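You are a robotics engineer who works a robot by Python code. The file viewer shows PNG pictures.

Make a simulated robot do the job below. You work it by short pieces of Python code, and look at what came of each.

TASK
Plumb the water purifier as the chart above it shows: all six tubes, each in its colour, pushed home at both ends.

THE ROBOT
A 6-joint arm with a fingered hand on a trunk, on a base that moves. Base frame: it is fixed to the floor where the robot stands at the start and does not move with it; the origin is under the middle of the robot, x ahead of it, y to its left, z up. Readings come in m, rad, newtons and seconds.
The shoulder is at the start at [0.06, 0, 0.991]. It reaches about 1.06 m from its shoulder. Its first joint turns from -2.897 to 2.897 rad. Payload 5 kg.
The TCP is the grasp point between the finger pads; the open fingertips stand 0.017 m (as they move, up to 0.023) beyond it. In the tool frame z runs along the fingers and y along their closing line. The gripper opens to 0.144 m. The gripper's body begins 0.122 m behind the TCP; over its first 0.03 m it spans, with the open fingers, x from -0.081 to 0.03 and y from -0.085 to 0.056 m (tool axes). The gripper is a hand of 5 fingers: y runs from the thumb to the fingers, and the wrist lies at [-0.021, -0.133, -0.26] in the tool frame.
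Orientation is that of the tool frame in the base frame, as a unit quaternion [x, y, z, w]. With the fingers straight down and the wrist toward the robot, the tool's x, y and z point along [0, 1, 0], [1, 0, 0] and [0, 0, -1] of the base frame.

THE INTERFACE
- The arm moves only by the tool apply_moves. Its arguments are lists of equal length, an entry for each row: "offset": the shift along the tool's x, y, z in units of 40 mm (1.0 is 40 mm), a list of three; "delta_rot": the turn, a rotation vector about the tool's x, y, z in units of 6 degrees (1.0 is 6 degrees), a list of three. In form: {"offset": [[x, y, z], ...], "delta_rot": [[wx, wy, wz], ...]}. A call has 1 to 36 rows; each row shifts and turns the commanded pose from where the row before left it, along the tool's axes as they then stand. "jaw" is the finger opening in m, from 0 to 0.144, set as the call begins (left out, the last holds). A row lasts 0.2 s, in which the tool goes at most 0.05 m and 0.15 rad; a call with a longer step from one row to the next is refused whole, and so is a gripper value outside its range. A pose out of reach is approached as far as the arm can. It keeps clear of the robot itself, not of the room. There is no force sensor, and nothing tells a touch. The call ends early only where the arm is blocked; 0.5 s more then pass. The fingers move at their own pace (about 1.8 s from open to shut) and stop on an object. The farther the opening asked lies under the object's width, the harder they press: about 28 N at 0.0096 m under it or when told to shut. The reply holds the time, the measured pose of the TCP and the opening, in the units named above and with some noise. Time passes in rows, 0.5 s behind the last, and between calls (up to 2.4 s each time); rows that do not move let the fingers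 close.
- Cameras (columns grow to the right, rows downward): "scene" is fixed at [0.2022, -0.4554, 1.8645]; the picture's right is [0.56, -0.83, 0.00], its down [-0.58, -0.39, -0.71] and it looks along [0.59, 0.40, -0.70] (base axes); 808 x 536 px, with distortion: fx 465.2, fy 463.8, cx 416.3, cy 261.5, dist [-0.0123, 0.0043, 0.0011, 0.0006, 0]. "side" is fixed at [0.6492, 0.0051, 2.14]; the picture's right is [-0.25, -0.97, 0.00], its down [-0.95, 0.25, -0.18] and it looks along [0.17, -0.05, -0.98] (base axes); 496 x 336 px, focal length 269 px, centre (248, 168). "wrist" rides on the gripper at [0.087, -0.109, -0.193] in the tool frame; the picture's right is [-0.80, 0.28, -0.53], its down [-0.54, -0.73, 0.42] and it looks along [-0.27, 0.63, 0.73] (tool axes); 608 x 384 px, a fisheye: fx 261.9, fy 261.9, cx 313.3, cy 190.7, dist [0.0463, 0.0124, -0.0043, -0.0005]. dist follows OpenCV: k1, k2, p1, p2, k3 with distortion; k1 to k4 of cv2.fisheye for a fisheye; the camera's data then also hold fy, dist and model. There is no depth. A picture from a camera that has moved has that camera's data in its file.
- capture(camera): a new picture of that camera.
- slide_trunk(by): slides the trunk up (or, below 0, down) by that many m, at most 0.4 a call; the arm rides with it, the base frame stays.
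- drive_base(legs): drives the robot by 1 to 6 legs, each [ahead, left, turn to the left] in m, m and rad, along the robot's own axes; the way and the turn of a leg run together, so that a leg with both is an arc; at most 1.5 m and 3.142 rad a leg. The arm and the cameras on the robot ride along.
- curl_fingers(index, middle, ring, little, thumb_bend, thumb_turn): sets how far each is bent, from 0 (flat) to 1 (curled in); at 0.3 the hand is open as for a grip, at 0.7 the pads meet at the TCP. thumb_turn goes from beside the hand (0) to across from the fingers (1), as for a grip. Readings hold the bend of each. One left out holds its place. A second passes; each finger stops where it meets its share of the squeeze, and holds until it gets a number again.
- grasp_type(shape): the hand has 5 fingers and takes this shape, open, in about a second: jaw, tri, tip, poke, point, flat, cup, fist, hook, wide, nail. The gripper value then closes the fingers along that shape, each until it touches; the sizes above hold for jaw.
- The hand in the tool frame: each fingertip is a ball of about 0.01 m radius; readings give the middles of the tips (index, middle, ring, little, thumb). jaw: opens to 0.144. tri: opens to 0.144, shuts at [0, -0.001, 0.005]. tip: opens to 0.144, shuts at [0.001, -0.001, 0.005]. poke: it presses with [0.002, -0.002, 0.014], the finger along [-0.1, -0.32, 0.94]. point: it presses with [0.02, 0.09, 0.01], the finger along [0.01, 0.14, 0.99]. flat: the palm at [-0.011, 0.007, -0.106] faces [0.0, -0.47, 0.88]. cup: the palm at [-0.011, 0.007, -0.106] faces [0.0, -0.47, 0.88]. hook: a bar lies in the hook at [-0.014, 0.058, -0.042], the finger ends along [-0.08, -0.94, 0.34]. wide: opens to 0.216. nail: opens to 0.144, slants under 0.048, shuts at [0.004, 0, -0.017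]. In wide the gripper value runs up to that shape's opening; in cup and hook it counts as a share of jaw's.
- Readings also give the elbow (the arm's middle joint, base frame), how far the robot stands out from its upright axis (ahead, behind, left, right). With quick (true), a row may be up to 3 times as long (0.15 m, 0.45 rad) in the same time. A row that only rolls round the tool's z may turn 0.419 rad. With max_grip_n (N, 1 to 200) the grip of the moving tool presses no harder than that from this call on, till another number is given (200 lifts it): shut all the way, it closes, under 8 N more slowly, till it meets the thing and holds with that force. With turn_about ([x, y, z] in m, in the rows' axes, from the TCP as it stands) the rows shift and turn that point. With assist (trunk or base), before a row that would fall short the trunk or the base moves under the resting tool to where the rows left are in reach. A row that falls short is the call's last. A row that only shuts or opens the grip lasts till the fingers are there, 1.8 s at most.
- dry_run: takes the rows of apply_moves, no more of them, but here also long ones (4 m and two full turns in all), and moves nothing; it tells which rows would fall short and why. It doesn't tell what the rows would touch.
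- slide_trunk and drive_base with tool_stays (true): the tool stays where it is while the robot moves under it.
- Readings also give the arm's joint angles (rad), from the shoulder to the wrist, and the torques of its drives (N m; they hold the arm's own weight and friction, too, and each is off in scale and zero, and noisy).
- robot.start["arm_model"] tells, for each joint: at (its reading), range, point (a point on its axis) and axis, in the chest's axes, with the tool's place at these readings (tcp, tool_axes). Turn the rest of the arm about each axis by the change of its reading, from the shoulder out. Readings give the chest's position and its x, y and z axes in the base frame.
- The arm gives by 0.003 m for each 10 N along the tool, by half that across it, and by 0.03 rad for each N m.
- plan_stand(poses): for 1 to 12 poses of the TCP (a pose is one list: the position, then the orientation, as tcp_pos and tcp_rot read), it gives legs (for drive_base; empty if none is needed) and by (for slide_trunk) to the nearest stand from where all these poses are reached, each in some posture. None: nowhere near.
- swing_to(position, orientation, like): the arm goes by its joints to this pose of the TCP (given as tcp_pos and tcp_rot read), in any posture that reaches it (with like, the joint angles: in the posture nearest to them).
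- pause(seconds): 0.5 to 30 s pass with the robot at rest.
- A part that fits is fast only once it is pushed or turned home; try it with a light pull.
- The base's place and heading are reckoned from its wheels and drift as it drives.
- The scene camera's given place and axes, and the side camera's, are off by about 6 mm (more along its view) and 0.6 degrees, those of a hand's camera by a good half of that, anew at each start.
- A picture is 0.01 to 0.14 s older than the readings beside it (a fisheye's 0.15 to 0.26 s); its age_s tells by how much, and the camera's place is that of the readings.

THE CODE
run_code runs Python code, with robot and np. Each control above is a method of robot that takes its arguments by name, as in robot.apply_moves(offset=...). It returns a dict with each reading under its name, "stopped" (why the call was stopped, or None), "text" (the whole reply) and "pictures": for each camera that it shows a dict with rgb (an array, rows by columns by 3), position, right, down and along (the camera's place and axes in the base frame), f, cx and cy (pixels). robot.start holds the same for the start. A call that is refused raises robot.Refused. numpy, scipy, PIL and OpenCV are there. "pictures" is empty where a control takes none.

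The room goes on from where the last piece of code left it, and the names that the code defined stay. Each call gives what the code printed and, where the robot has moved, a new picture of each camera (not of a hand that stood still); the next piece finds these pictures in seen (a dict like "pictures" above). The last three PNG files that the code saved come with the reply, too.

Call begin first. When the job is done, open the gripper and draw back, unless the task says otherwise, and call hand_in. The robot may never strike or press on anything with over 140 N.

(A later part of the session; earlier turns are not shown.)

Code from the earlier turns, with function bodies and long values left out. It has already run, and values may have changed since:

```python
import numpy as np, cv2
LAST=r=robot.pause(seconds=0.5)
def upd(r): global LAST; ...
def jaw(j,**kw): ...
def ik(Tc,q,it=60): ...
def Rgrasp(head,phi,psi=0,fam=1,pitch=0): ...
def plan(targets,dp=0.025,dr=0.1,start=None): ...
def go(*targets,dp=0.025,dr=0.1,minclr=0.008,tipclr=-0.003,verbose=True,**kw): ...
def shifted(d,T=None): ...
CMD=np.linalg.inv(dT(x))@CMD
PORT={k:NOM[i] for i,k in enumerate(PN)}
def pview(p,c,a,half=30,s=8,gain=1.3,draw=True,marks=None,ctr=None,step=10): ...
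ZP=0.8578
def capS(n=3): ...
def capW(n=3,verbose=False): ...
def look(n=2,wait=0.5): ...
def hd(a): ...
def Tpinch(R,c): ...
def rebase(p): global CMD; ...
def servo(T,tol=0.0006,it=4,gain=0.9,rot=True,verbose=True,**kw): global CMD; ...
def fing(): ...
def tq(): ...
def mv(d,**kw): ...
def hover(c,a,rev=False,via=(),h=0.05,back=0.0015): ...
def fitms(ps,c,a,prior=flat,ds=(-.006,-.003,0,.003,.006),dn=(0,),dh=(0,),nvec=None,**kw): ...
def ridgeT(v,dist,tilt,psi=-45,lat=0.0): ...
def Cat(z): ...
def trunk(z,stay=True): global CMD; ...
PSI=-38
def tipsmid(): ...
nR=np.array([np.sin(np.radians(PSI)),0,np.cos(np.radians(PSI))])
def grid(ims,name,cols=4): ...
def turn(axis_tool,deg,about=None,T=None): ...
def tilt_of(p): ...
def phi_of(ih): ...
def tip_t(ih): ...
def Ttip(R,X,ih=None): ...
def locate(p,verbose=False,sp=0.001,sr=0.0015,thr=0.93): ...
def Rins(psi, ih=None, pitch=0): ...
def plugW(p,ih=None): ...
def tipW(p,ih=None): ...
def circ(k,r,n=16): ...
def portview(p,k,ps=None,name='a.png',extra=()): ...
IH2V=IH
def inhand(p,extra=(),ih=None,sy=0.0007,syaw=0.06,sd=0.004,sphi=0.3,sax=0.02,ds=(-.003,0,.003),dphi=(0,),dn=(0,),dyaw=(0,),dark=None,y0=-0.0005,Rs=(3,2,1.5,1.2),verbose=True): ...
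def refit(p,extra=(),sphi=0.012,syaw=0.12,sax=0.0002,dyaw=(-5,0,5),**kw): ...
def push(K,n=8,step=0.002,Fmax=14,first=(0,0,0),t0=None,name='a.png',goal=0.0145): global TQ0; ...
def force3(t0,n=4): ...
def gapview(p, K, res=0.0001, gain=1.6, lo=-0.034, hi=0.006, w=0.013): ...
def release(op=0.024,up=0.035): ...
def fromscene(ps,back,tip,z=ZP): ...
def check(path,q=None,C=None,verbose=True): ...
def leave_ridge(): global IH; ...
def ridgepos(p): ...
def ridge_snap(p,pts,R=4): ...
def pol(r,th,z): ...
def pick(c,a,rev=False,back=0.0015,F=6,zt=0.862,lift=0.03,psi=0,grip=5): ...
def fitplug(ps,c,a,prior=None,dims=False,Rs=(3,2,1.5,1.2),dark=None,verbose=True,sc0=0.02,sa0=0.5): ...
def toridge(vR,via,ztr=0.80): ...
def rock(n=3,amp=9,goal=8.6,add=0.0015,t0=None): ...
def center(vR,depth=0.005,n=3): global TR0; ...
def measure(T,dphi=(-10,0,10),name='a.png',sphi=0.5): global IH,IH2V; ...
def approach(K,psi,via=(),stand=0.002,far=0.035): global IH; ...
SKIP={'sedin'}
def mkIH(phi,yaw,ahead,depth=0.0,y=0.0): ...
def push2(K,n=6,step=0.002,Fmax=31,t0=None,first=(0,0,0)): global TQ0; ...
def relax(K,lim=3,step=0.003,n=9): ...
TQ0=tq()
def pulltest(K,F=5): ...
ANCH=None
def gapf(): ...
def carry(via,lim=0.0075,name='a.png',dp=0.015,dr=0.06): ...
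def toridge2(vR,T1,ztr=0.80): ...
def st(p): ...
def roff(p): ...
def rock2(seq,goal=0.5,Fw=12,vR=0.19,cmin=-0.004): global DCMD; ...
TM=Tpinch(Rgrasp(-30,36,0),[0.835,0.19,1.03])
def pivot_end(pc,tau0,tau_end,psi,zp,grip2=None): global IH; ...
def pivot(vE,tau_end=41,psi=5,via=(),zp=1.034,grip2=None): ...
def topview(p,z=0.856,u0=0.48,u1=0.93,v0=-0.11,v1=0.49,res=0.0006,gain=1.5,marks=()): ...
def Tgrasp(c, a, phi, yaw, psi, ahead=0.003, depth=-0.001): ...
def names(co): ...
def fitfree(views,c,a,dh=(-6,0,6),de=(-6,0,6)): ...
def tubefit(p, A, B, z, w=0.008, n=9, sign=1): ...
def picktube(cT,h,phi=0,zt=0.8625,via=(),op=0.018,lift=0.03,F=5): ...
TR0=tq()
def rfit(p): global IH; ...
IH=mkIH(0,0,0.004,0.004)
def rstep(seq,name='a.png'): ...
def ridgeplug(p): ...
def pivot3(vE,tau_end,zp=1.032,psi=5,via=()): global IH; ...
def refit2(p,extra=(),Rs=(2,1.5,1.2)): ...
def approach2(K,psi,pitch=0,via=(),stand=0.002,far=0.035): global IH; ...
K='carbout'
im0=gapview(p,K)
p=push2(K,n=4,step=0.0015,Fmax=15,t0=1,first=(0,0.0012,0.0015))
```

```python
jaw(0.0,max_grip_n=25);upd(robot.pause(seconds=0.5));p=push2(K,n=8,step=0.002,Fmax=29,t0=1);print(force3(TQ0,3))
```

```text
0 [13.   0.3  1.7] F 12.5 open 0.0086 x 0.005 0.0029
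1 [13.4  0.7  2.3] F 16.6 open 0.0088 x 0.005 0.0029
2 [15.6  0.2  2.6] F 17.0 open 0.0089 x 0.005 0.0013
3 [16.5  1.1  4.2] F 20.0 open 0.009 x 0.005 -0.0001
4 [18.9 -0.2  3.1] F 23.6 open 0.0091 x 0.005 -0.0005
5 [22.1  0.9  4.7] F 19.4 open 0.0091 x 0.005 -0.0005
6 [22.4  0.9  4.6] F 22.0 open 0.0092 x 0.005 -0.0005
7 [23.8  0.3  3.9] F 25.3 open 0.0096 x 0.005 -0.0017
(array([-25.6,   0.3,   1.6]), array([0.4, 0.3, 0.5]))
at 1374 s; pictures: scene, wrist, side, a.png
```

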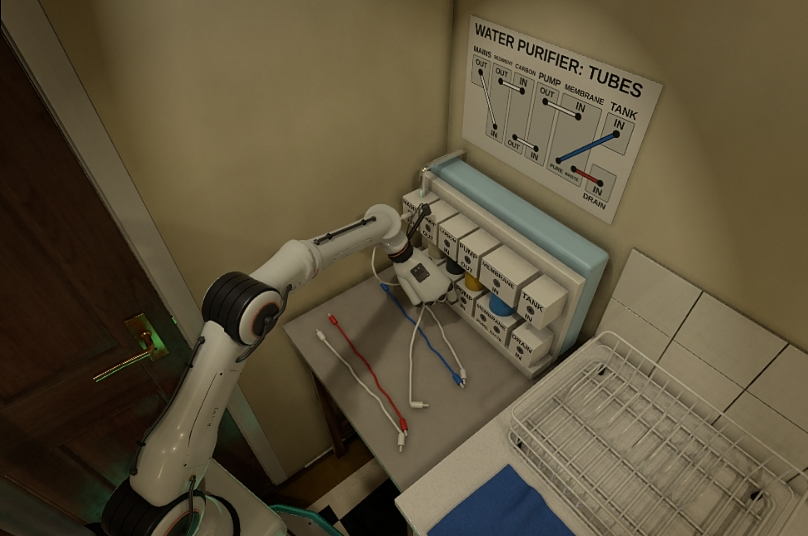

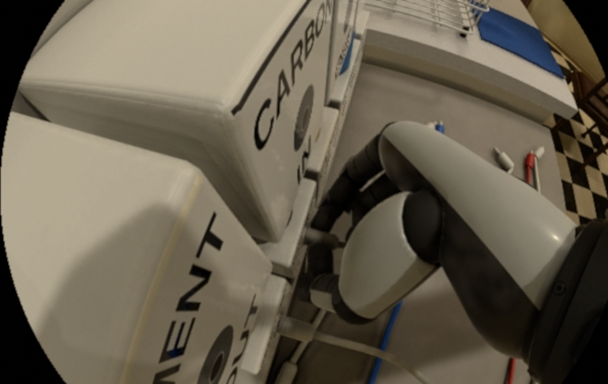

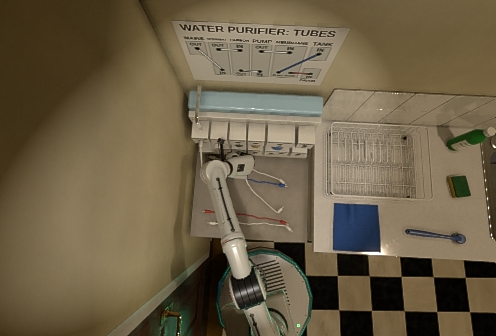

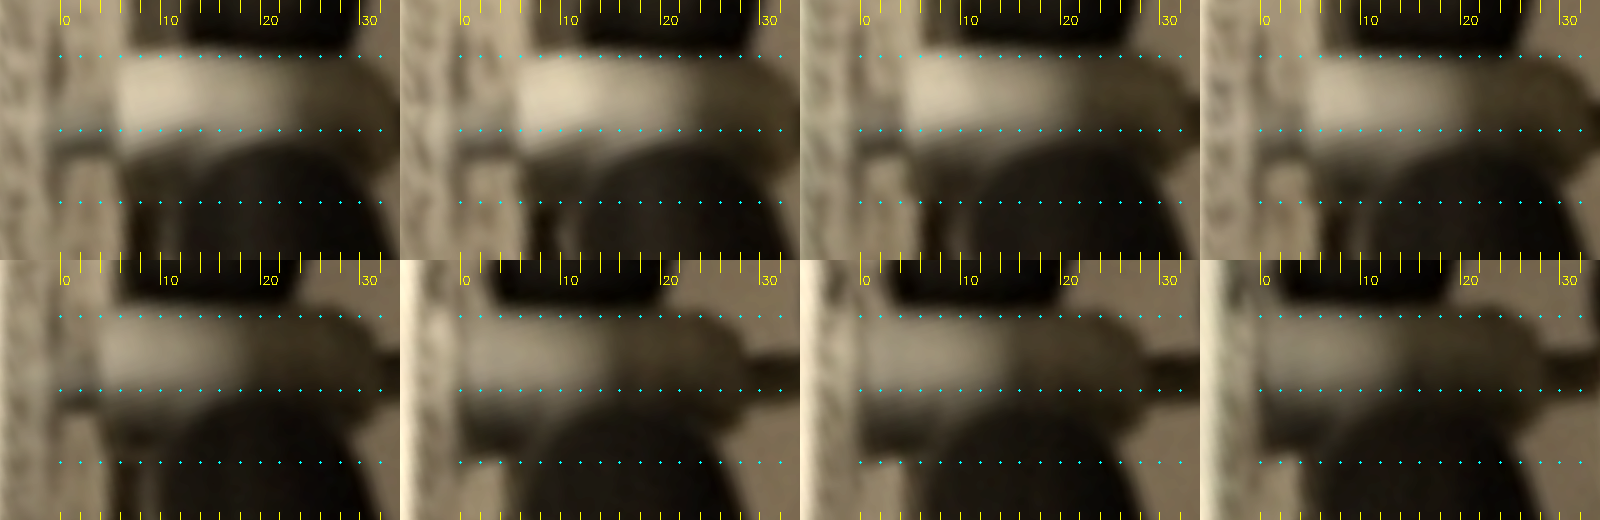

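```python
def rearpos(p,K):
    im=gapview(p,K,gain=1.0,lo=-0.04).astype(float).mean(2);return im
def regrip(K,psi,depth_in=0.0135,phi=35,yaw=-3,ahead=0.0055,grip=25,dep=-0.001):
    global IH,TQ0
    p=relax(K);jaw(0.022,max_grip_n=10);p=look(2,1.0);rebase(p);im0=gapview(p,K)
    IH=mkIH(phi,yaw,ahead,dep,0.0);T=Ttip(Rins(psi),PORT[K]+[depth_in,0,0])
    go(T,dp=0.004,dr=0.03,minclr=-0.004,tipclr=-0.006,verbose=False);p=servo(T,it=3,minclr=-0.004,tipclr=-0.006);p=capW(3);im1=gapview(p,K)
    TQ0=tq();jaw(0.0,max_grip_n=grip);p=look(2,1.2);print(fing(),force3(TQ0,2));grid([im0,im1,gapview(p,K)],'b.png');return p
SKIP.add(K);p=regrip(K,15);p=push2(K,n=8,step=0.0025,t0=1,Fmax=25);print(force3(TQ0,3))
```

```text
18.4 10.8 4.7 
servo 3 left mm [-0.4  0.2 -0.5] deg [0.28 0.12 0.05] ports 3
open 0.0078 idx [0.0052, 0.0129, -0.0165] th [0.0028, -0.0151, -0.0199] tq [-1.23, -34.07, -1.57, -15.57, -2.12, -0.86, -0.04] (array([-0.1, -0.5, -0.7]), array([0.5, 0.3, 0.5]))
0 [14.8  0.   0.2] F 7.0 open 0.0078 x 0.0052 0.0024
1 [15.5  0.2  0. ] F 12.7 open 0.0084 x 0.0052 0.0023
2 [16.3 -0.3 -0.5] F 16.2 open 0.0086 x 0.0052 0.0023
3 [17.5 -0.5 -0.4] F 20.1 open 0.0089 x 0.0052 0.0011
4 [19.1 -0.1 -0.3] F 22.7 open 0.0096 x 0.0052 0.0
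5 [20.7 -0.1  0.1] F 26.0 open 0.0098 x 0.0052 -0.0005
(array([-27.4,  -0.6,   2.4]), array([0.5, 0.3, 0.5]))
at 1397 s; pictures: scene, wrist, side, b.png, a.png
```

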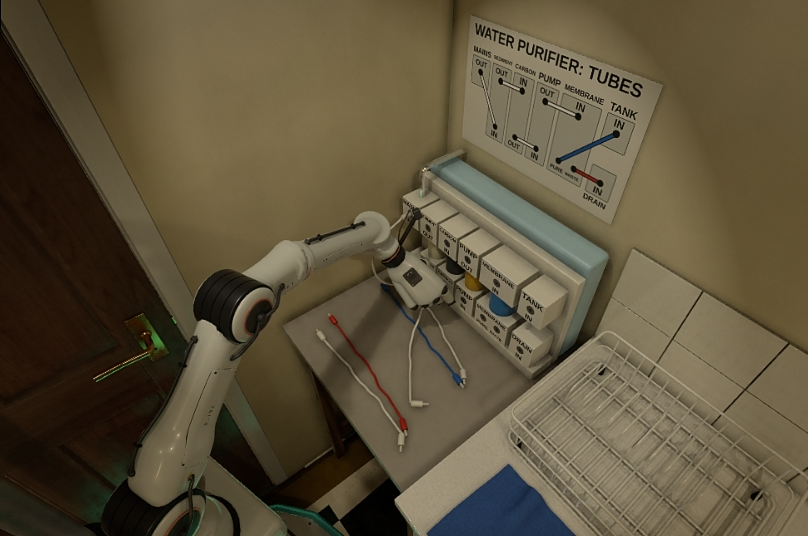

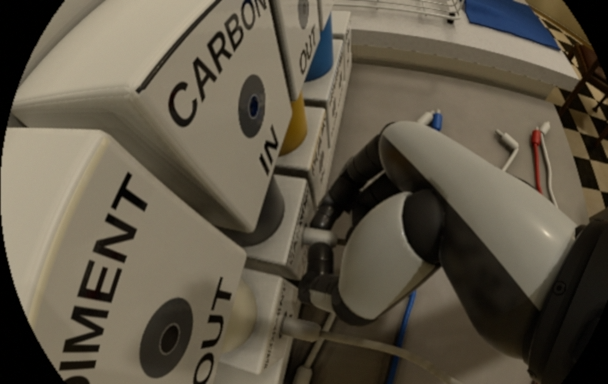

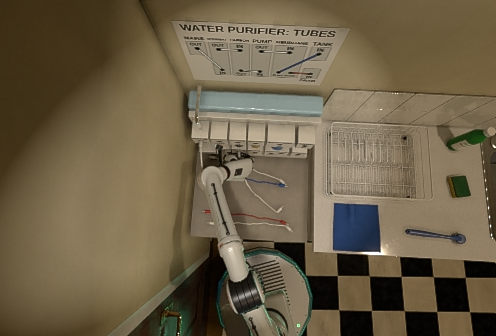

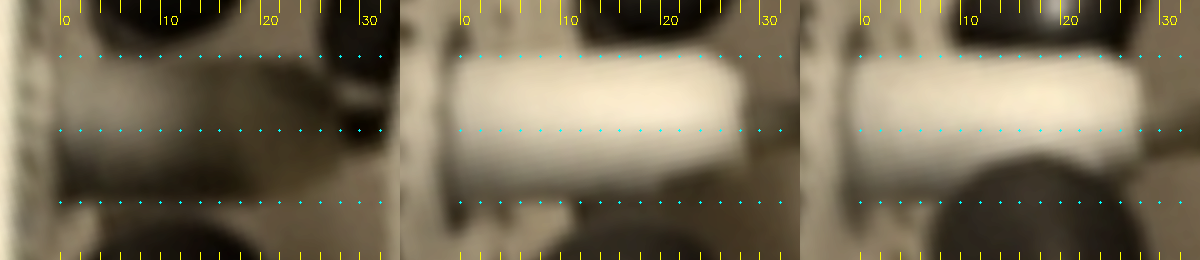

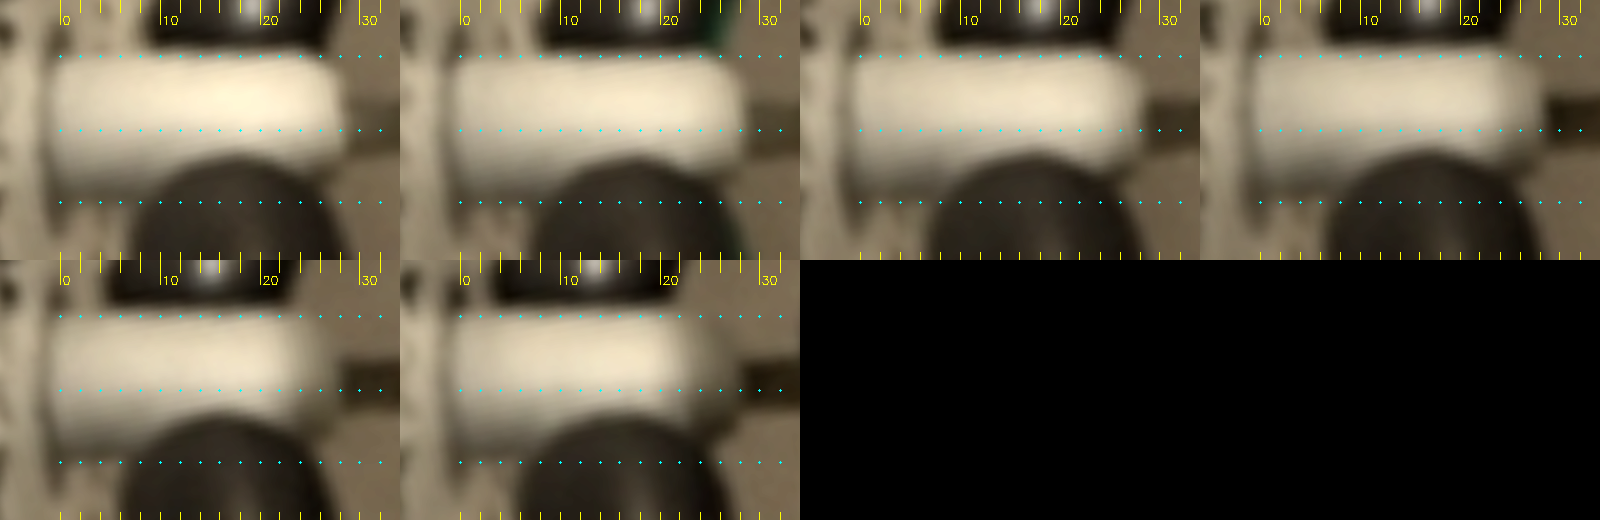

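```python
def letgo(K,up=0.035):
    global ANCH
    im=pulltest(K);jaw(0.024,max_grip_n=10);p=look(3,1.0);rebase(p);im2=gapview(p,K);SKIP.add(K);ANCH=None
    z=CMD[:3,2];n=np.array([0,z[1],z[2]]);n/=np.linalg.norm(n)
    mv(-n*up*0.55+[-0.004,0,0],dp=0.006,minclr=-0.003,tipclr=-0.003);mv(-n*up*0.45+[-0.012,0,0],dp=0.012,minclr=0.0,tipclr=0.0);return p,[im,im2]
p,ims=letgo(K);grid(ims+[gapview(p,'sedin')],'a.png')
go(Tpinch(Rgrasp(0,30,10),[0.84,0.24,1.06]),Tpinch(Rgrasp(10,25,5),[0.80,0.22,1.16]),dp=0.02,dr=0.08,verbose=False);p=look(3);rebase(p);ps=capS(6);grid([topview(ps)],'b.png')
```

```text
19.3 11.7 5.4 -4.3 -5.6 (array([ 6.1, -0.4, -0.3]), array([0.5, 0.3, 0.5]))
at 1412 s; pictures: scene, wrist, side, a.png, b.png
```

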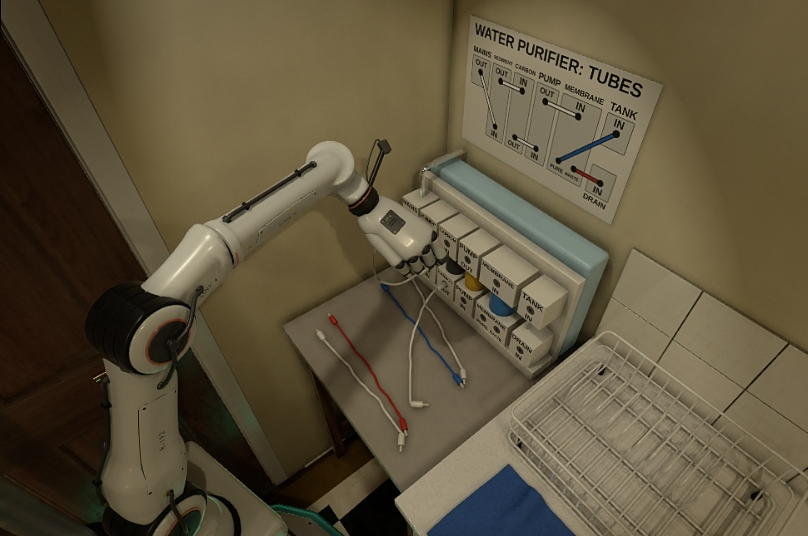

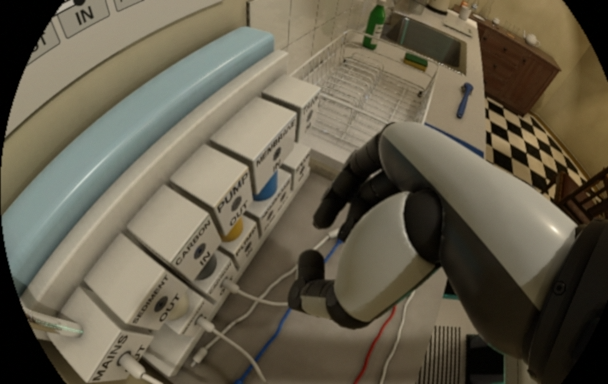

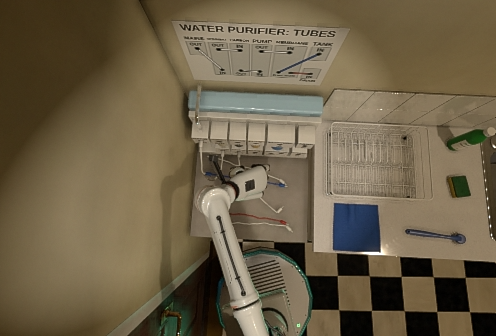

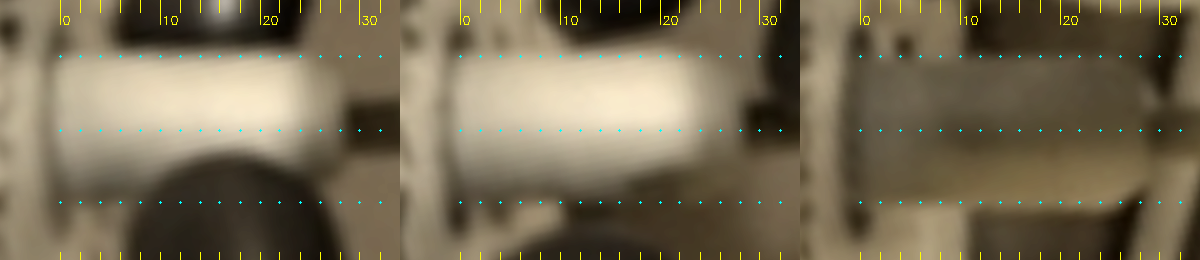

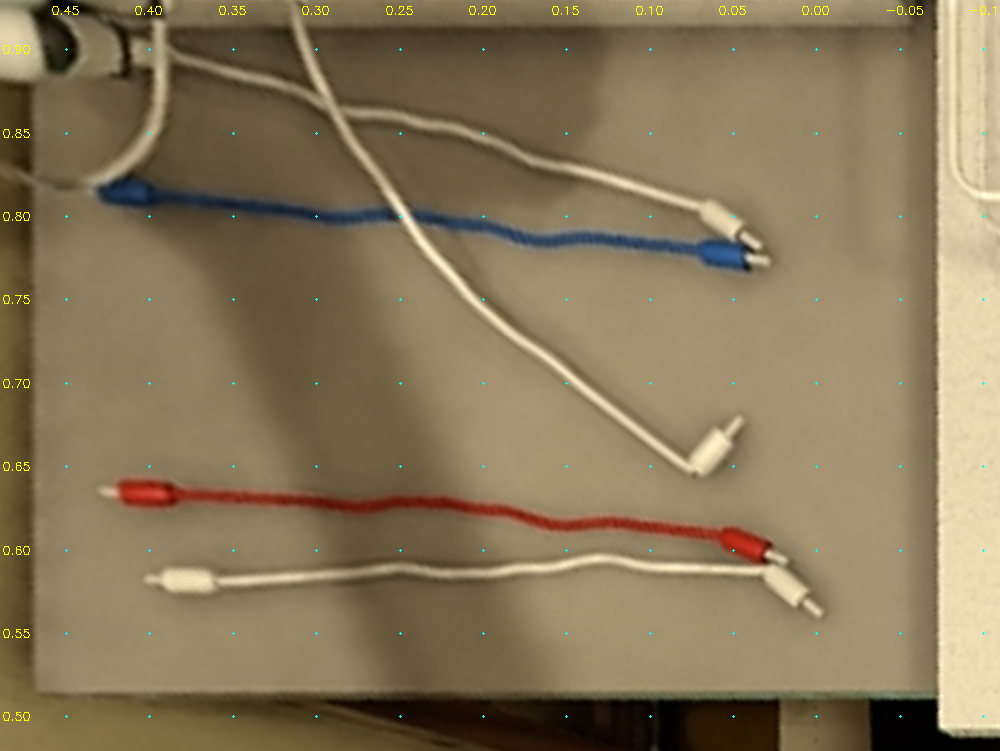

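```python
def plugat(u,v,h,views=None,**kw):
    a=np.array([np.cos(np.radians(h)),np.sin(np.radians(h)),0]);kw.setdefault('dn',(-0.003,0,0.003));kw.setdefault('dh',(-8,0,8));kw.setdefault('ds',(-0.004,0,0.004))
    return fitms(views or [ps],np.array([u,v,ZP]),a,**kw)
def tryz(paths,zts,start=None):
    for zt in zts:
        q=np.array(LAST['joint angles']);e=0
        for zz in np.linspace(LAST['chest position'][2],zt,8): q,e1=ik(np.linalg.inv(Cat(zz))@CMD,q);e=max(e,e1)
        r=check(plan(paths,0.015,0.06),q=q,C=Cat(zt),verbose=False);r.pop('qf');print(zt,'slide err %.4f'%e,{k:(float(v) if np.isscalar(v) else v) for k,v in r.items()})
c,a=plugat(0.658,0.063,-45);grid([pview(ps,c,a,16,10,gain=1.5)],'a.png')
Tg=Tpinch(Rgrasp(hd(a),0),np.r_[c[:2],0.862])
pre=[Tpinch(Rgrasp(-10,15,0),[0.72,0.12,1.08]),shifted([0,0,0.12],Tg)]
via=[Tpinch(Rgrasp(-20,3,0),[0.68,0.075,0.94]),Tpinch(Rgrasp(20,8,-3),[0.73,0.10,1.0]),Tpinch(Rgrasp(55,14,-14),[0.78,0.14,1.07]),Tpinch(Rgrasp(72,18,-26),[0.835,0.175,1.14]),ridgeT(0.19,0.04,10,PSI)]
ANCH=PORT['carbout']-[0.027,0,0];check(plan([Tg]+via,start=Tg),q=check(plan(pre+[Tg]),verbose=False)['qf']);ANCH=None
tryz(pre+[Tg]+via+[ridgeT(0.19,0.007,-9,PSI),ridgeT(0.19,0.007,30,PSI)],(0.95,0.9,0.86))
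```

```text
fit c [658.4  63.5 857.8] head -43.7 elev 0.0 score 50.0
{'err': np.float64(0.0), 'margin': np.float64(-0.73), 'maxdq': np.float64(0.91), 'minq6': np.float64(0.1), 'q': array([ 0.24,  0.19,  1.82, -3.59,  0.24,  3.59]), 'tips': (0.0017, 'itip', 'table', 0), 'body': (0.0087, 'iDIP', 'table', 0)}
tether 0.315
0.95 slide err 0.0000 {'err': 0.0, 'margin': 0.41, 'maxdq': 1.14, 'minq6': 0.02, 'q': array([ 0.39,  0.28,  1.6 , -1.23, -0.58,  1.82]), 'tips': (0.0017, 'itip', 'table', 29), 'body': (0.0087, 'iDIP', 'table', 29)}
0.9 slide err 0.0000 {'err': 0.0, 'margin': 0.16, 'maxdq': 0.54, 'minq6': 0.14, 'q': array([ 0.39,  0.26,  1.5 ,  1.41,  0.57, -1.38]), 'tips': (0.0017, 'itip', 'table', 29), 'body': (0.0087, 'iDIP', 'table', 29)}
0.86 slide err 0.0000 {'err': 0.0176, 'margin': -0.21, 'maxdq': 0.32, 'minq6': 0.26, 'q': array([ 0.39,  0.25,  1.41,  1.23,  0.58, -1.18]), 'tips': (0.0017, 'itip', 'table', 29), 'body': (0.0087, 'iDIP', 'table', 29)}
at 1412 s; pictures: a.png
```

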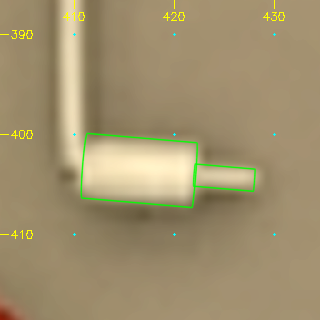

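```python
def dopick(c,a,via=(),back=0.0015,lift=0.015,rev=False):
    p=hover(c,a,via=via,back=back,rev=rev);p=capW(3);c1,a1=fitms([p],c,a,ds=(-.003,0,.003),dh=(-5,0,5));grid([pview(p,c1,a1,30,7,gain=1.6)],'b.png');print('ports',p['nports'],'diff',np.round((c1-c)*1000,1))
    if np.linalg.norm(c1-c)>0.0045: print('views disagree');return p,c1,a1
    w=0.7 if p['nports']>=3 else 0.85
    c=w*c1+(1-w)*c;a=(2*a1+a)/np.linalg.norm(2*a1+a);return pick(c,a,back=back,lift=lift,rev=rev),c,a
p,c,a=dopick(c,a,via=pre,back=0.001,lift=0.012);print(gapf())
```

```text
at [0.6537 0.0656 0.8948] err mm/deg [-1.1 -0.6 -0.2] [0.03 0.11 0.14] open 0.0271
fit c [658.1  62.8 857.8] head -42.7 elev 0.0 score 32.7
ports 0 diff [-0.4 -0.6  0. ]
servo 2 left mm [ 0.2  0.1 -1.4] deg [ 0.12 -0.08  0.02] ports 0
down 6 F 7.1 seen [-0.4 -0.7  0.5]
shut open 0.0112 idx [0.004, 0.0149, -0.0167] th [0.0033, -0.016, -0.0184] tq [-0.85, -24.98, -1.66, -10.25, -0.61, 0.41, -0.07]
held? open 0.0087 idx [0.004, 0.0146, -0.015] th [0.0033, -0.016, -0.0184] tq [-0.06, -27.01, -1.56, -11.13, -1.17, 0.82, -0.04]
10.600000000000001
at 1434 s; pictures: scene, wrist, side, b.png, a.png
```

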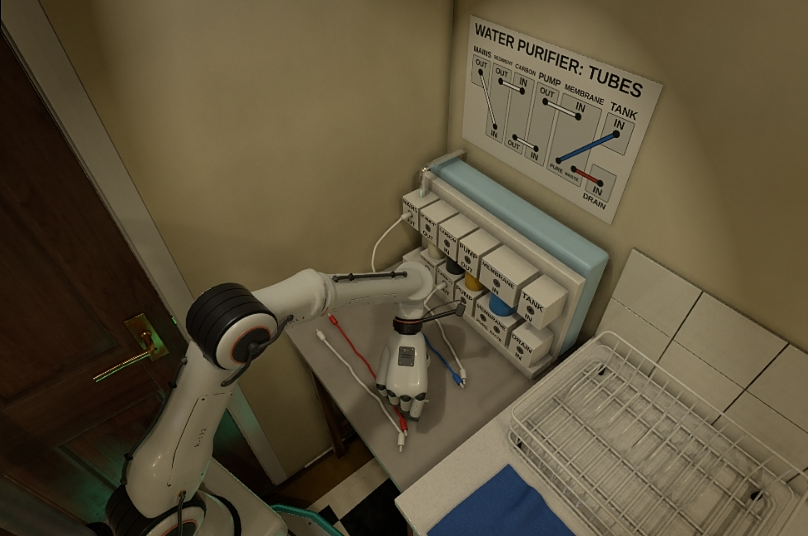

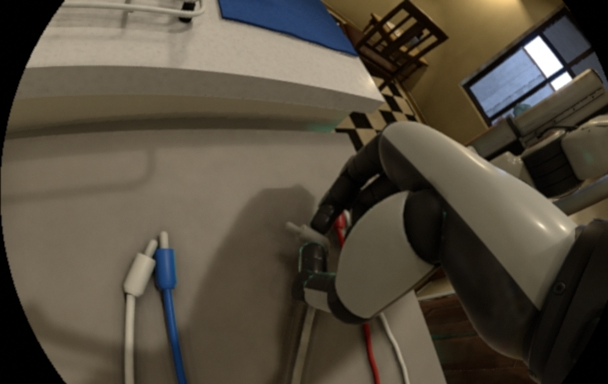

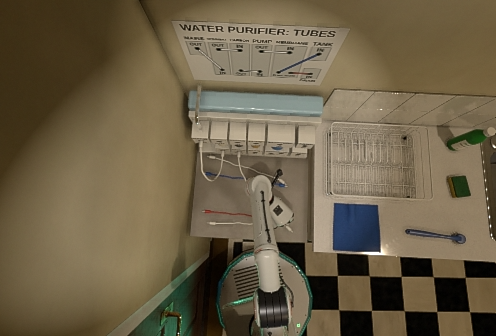

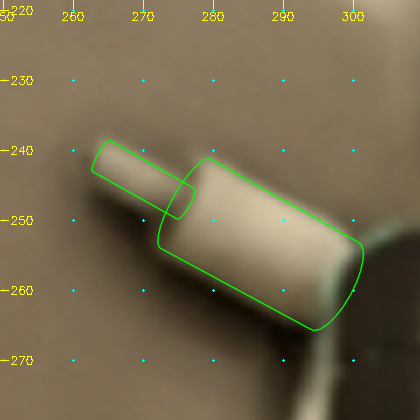

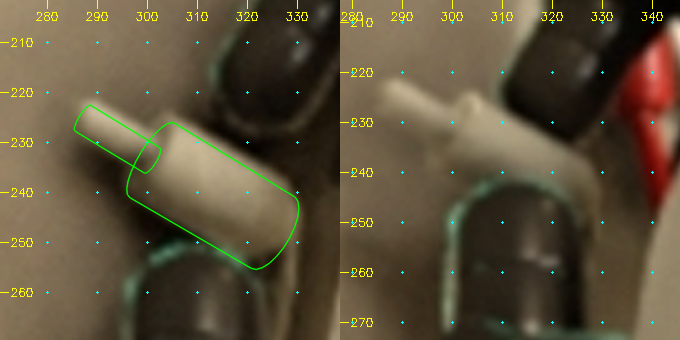

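```python
ANCH=PORT['carbout']-[0.027,0,0]
via=[Tpinch(Rgrasp(-40,3,0),[0.69,0.08,0.95]),Tpinch(Rgrasp(-10,8,-3),[0.75,0.09,1.03]),Tpinch(Rgrasp(25,12,-8),[0.79,0.10,1.08]),Tpinch(Rgrasp(55,15,-16),[0.81,0.125,1.11])]
r=check(plan(via));ok=carry(via,lim=0.006,name='b.png',dp=0.02,dr=0.09)
```

```text
{'err': np.float64(0.0), 'margin': np.float64(0.7), 'maxdq': np.float64(0.11), 'minq6': np.float64(0.6), 'q': array([ 0.15,  0.06,  1.86, -1.1 ,  0.6 ,  1.35]), 'tips': (0.038, 'itip', 'table', 0), 'body': (0.045, 'iDIP', 'table', 0)}
tether 0.301
open 0.0097 gap 11.1 [0.688 0.081 0.933]
open 0.0097 gap 11.4 [0.749 0.089 1.013]
open 0.0099 gap 10.4 [0.791 0.097 1.063]
open 0.0099 gap 10.5 [0.815 0.123 1.093]
at 1441 s; pictures: scene, wrist, side, b.png
```

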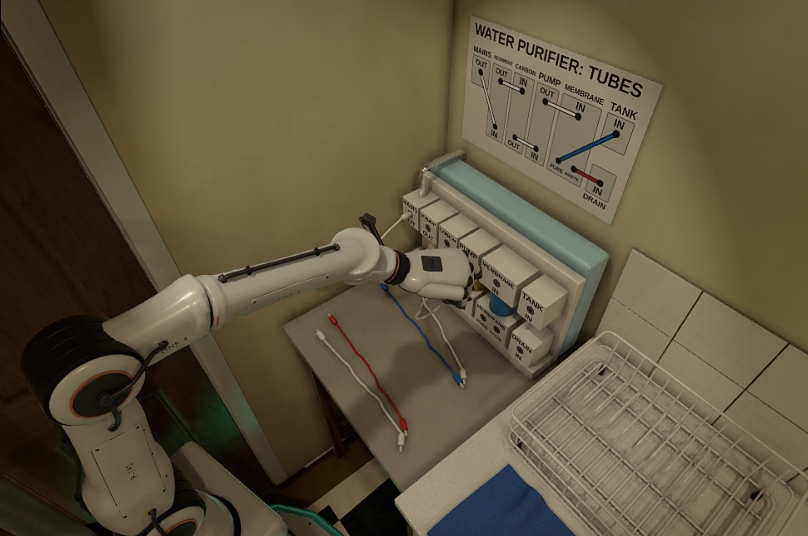

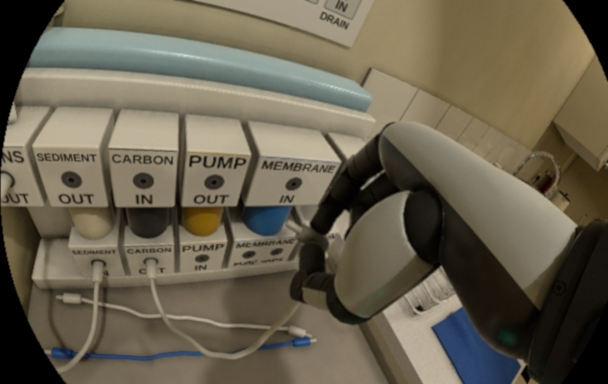

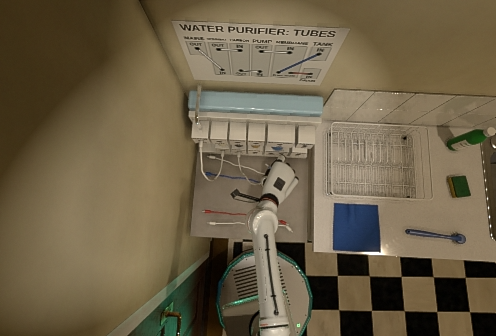

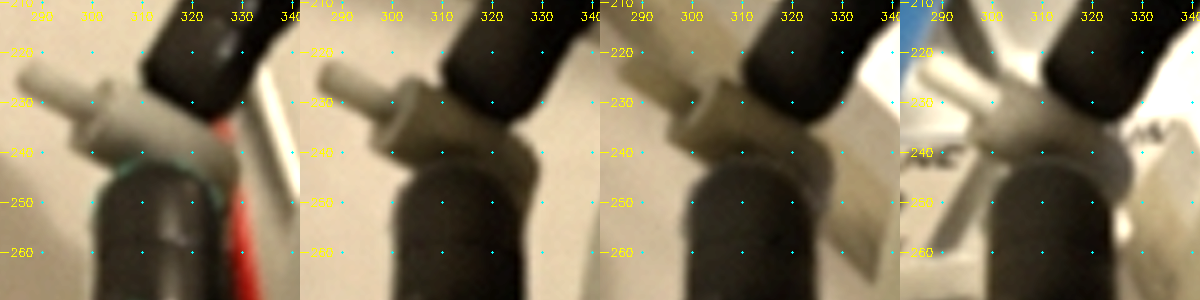

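```python
vR=0.255
def toridge3(vR,via=(),ztr=0.82):
    global TR0
    trunk(ztr);go(*via,ridgeT(vR,0.05,6,PSI),ridgeT(vR,0.028,0,PSI),dp=0.02,dr=0.08,verbose=False);p=look(1);rebase(p)
    go(ridgeT(vR,0.018,0,PSI),dp=0.01,dr=0.06,verbose=False);p=servo(ridgeT(vR,0.018,0,PSI),it=1,minclr=0.002);print(fing(),'%.1f'%gapf());TR0=tq();return p
p=toridge3(vR,via=[Tpinch(Rgrasp(72,12,-26),[0.84,0.20,1.14])])
IH=mkIH(-3,0,0.002,0.004);p=rstep([(0,12,vR),(0,8,vR)])
```

```text
trunk 0.8204 [0.814 0.125 1.097] [0.15, 0.075, 0.0, 1.283, -0.819, 1.121, 0.637]
servo 1 left mm [ 0.1  0.3 -0.1] deg [ 0.28 -0.18 -0.12] ports 5
open 0.0095 idx [0.0052, 0.0135, -0.0155] th [0.0036, -0.0167, -0.0174] tq [-0.56, -26.47, -1.37, -17.68, -0.96, -2.83, 0.17] 10.2
tilt 0 cmd 12.0: d 12.6 lat 1.2 v 255.6 open 9.8 gap 10.2 | in hand c [  6.5  -0.9 -13.4] phi -8.6 yaw -2.7 depth 4.0 ahead 2.4 score 30.1
tilt 0 cmd 8.0: d 11.2 lat 1.7 v 256.1 open 10.8 gap 10.4 | in hand c [  6.   -0.4 -14.4] phi -7.9 yaw -4.9 depth 2.9 ahead 2.1 score 33.7
at 1453 s; pictures: scene, wrist, side, a.png
```

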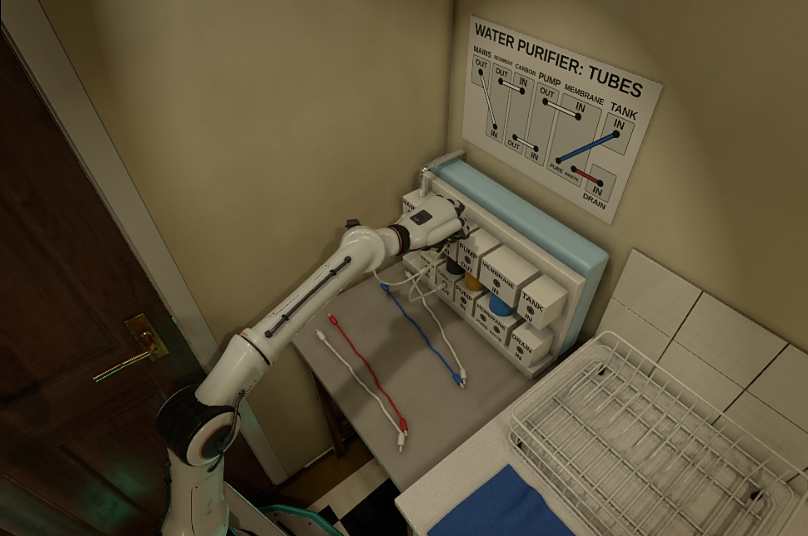

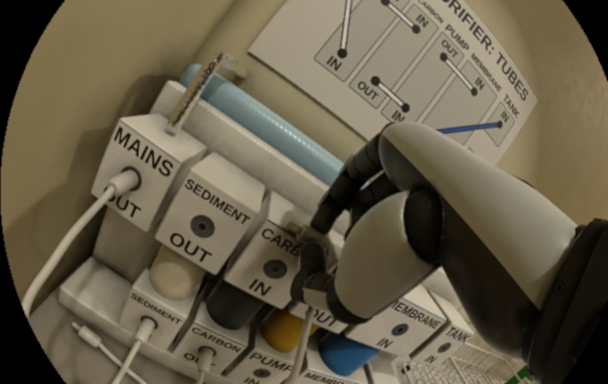

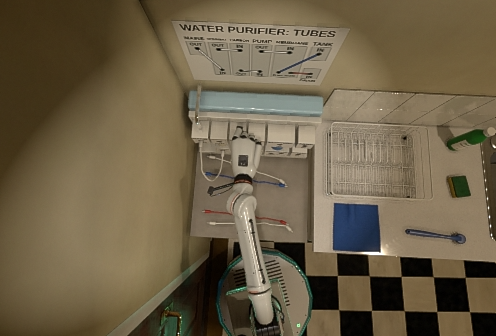

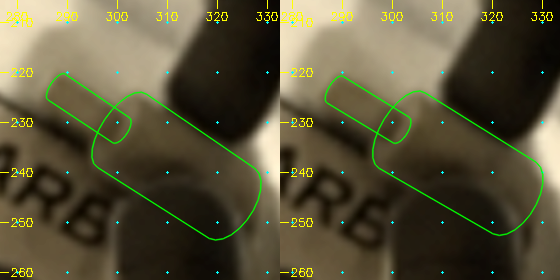

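```python
p=rstep([(9,7,vR),(18,6.5,vR)]);grid([pview(p,*ridgeplug(p),28,6,gain=1.4)],'b.png')
```

```text
tilt 9 cmd 7.0: d 9.8 lat 1.2 v 255.9 open 10.8 gap 10.4 | in hand c [  6.1  -0.6 -16. ] phi 5.8 yaw -1.4 depth 0.7 ahead 2.7 score 29.0
tilt 18 cmd 6.5: d 7.3 lat 1.0 v 255.5 open 6.3 gap 6.2 | in hand c [  6.6  -0.  -17.6] phi 18.4 yaw -1.1 depth -1.6 ahead 2.7 score 32.3
at 1456 s; pictures: scene, wrist, side, a.png, b.png
```

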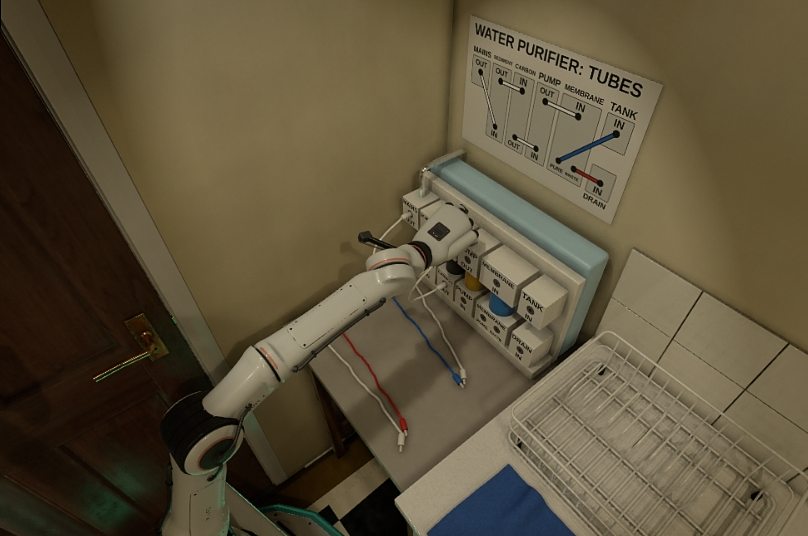

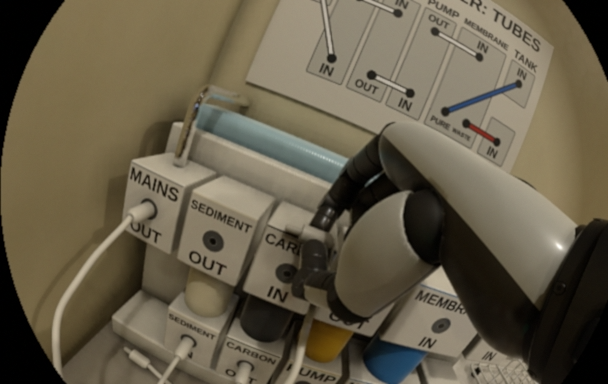

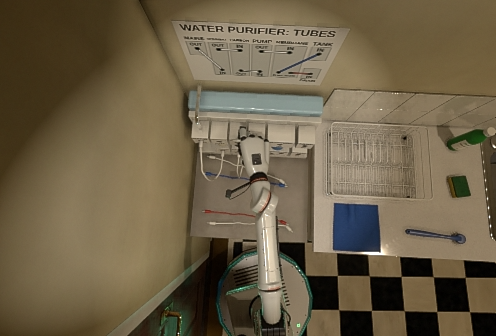

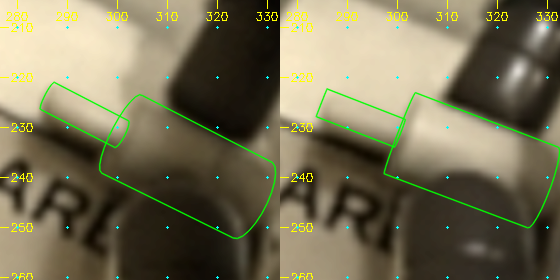

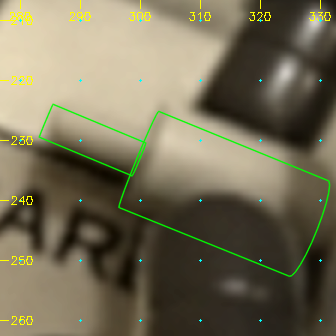

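```python
def offridge(grip=8,ztr=1.05):
    mv(nR*0.012,dp=0.004);jaw(0.0,max_grip_n=grip);mv(nR*0.03,dp=0.01);p=look(2);rebase(p);print(fing(),'%.1f'%gapf());grid([rfit(p)],'b.png')
offridge()
go(Tpinch(Rgrasp(50,20,-10),[0.82,0.20,1.10]),dp=0.02,dr=0.08,verbose=False);trunk(1.05);p=look(1);rebase(p)
go(Tpinch(Rgrasp(5,30,3),[0.83,0.19,1.06]),dp=0.025,dr=0.08,verbose=False);p=measure(TM,dphi=(-12,-4,4))
```

```text
open 0.0044 idx [0.0057, 0.0122, -0.0153] th [0.0031, -0.0141, -0.0181] tq [-0.34, -24.29, -1.04, -17.89, 0.67, -2.86, 0.03] 6.3
in hand c [  6.2  -0.1 -16.7] phi 23.5 yaw -2.5 depth -0.8 ahead 2.6 score 31.4
trunk 1.0484 [0.826 0.2   1.082] [0.031, 0.154, 0.0, 1.758, -1.049, 0.731, 1.428]
open 0.0044 idx [0.0057, 0.0122, -0.0153] th [0.0031, -0.0141, -0.0181] tq [-0.66, -33.53, -0.57, -14.11, -2.61, -0.8, 0.01] ports 3
in hand c [  5.5   0.3 -16.9] phi 11.1 yaw -6.4 depth -0.3 ahead 1.9 score 69.4
at 1472 s; pictures: scene, wrist, side, b.png, a.png
```

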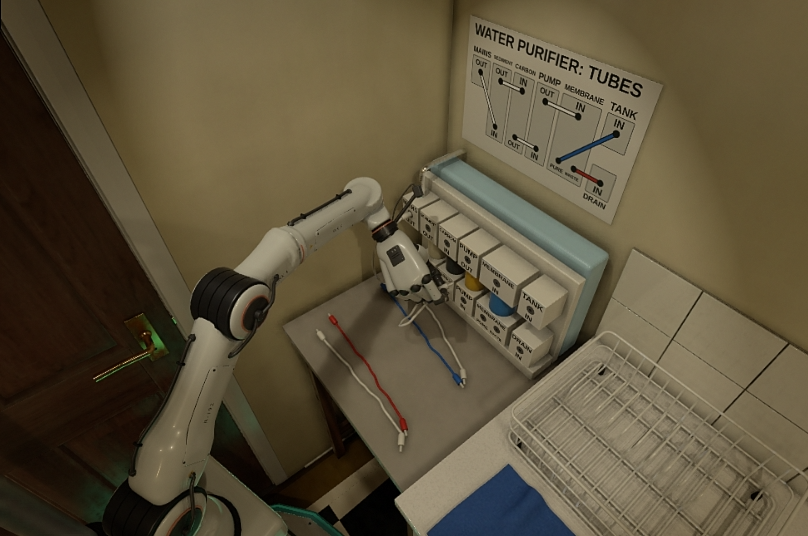

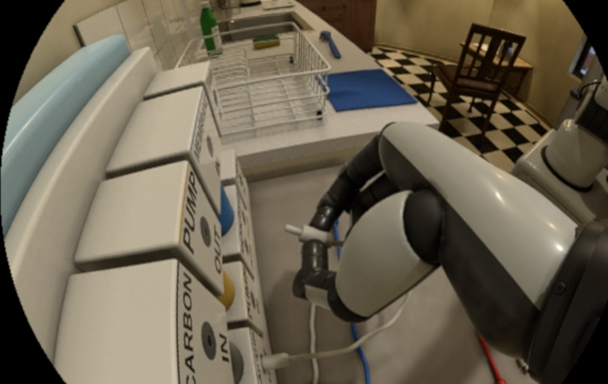

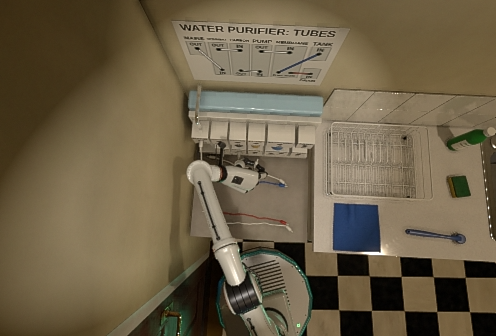

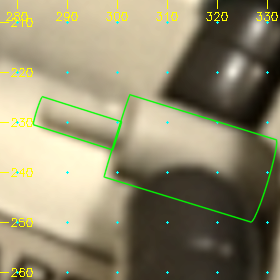

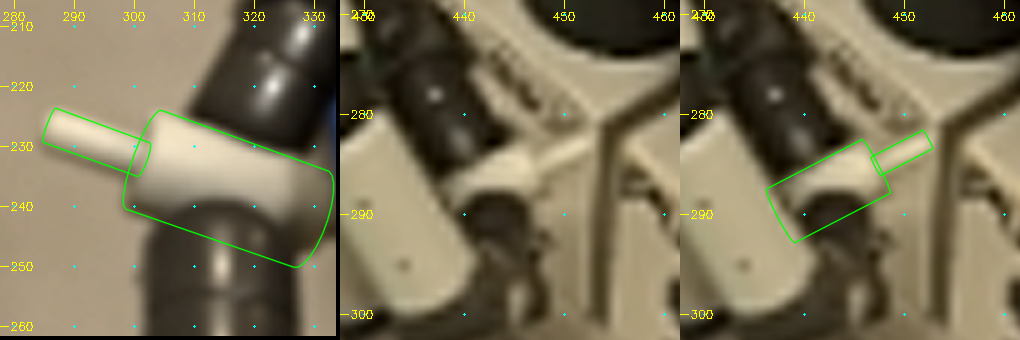

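```python
pivot3(0.135,40,zp=1.032,via=[Tpinch(Rgrasp(-10,22,3),[0.84,0.15,1.03])])
p=measure(TM,dphi=(-8,0,8))
```

```text
servo 0 left mm [-0.9  0.2  1.5] deg [ 0.   -0.17  0.37] ports 1
pinch [0.8933 0.1325 1.0331] open 0.0031 idx [0.0048, 0.0118, -0.016] th [0.0031, -0.0141, -0.0181] tq [0.04, -30.33, -0.97, -15.96, -2.62, -0.87, 0.03] 5.9
in hand c [  6.   -0.8 -17.7] phi 39.8 yaw -5.0 depth -2.1 ahead 1.5 score 22.1
in hand c [  6.2  -0.8 -18. ] phi 36.7 yaw -1.8 depth -2.5 ahead 1.6 score 25.9
5.9
open 0.0029 idx [0.0045, 0.0103, -0.0158] th [0.0031, -0.0132, -0.0178] tq [-0.6, -33.07, -1.38, -13.68, -2.63, -0.57, -0.12] ports 3
in hand c [  5.7   0.3 -15.9] phi 31.8 yaw -0.7 depth -0.2 ahead 2.5 score 63.8
at 1487 s; pictures: scene, wrist, side, b.png, a.png
```

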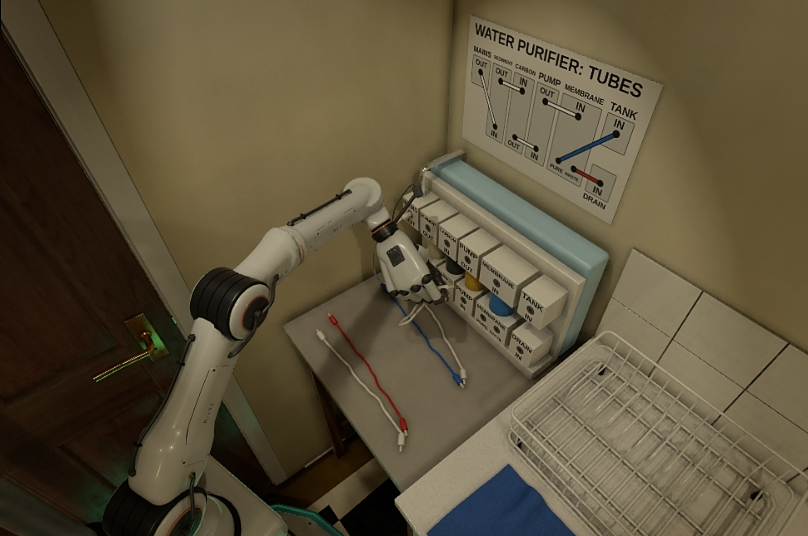

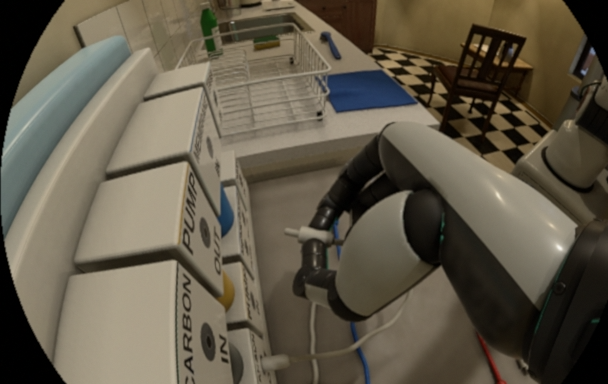

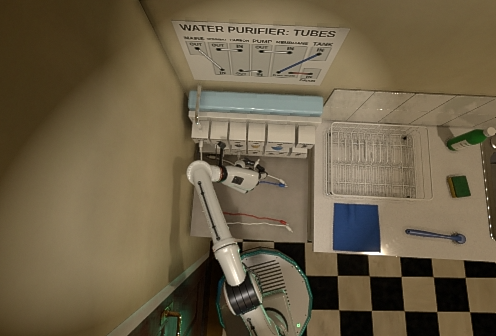

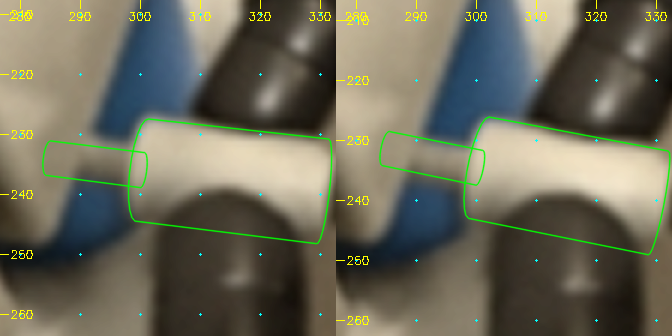

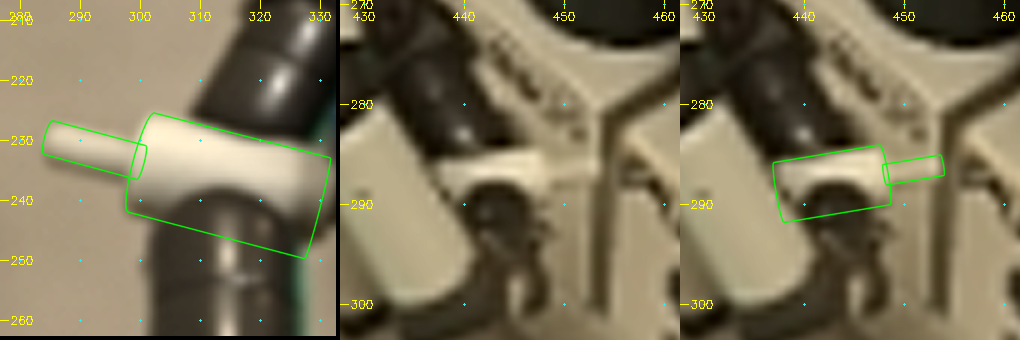

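```python
K='pumpin';p=approach2(K,15,pitch=0,via=[Tpinch(Rgrasp(-10,32,8),[0.84,0.18,0.975])])
```

```text
{'err': np.float64(0.0), 'margin': np.float64(0.65), 'maxdq': np.float64(0.17), 'minq6': np.float64(0.99), 'q': array([ 0.02,  0.65,  1.41, -1.  ,  1.04,  2.26]), 'tips': (0.0094, 'itip', 'pur', 8), 'body': (0.0115, 'iDIP', 'pur', 8)}
tether 0.129
in hand c [  5.8   0.6 -15.9] phi 36.0 yaw 0.1 depth -0.4 ahead 2.5 score 34.0
servo 1 left mm [ 0.4  0.2 -0. ] deg [-0.21 -0.37  0.08] ports 6
in hand c [  5.6   0.2 -15.7] phi 32.9 yaw -1.0 depth -0.1 ahead 2.5 score 29.0
servo 1 left mm [ 0.2 -0.2  0.3] deg [-0.05 -0.18  0.33] ports 5
locate [('carbin', 0.97), ('pumpout', 0.98), ('pumpin', 0.94), ('pure', 0.96), ('waste', 0.94)] corr mm [ 1.6  0.8 -1.9] deg [-0.05  0.1  -0.02] res [0.2 0.4 0.4 0.6 1.3]
in hand c [  5.4   0.3 -15.9] phi 33.9 yaw -0.4 depth -0.1 ahead 2.2 score 33.6
tip-port [-2.5 -0.2 -0.9] open 0.0030 idx [0.0045, 0.0103, -0.0158] th [0.0022, -0.0122, -0.0178] tq [-0.48, -31.12, -0.66, -14.61, -1.81, -0.64, 0.0]
at 1495 s; pictures: scene, wrist, side, a.png
```

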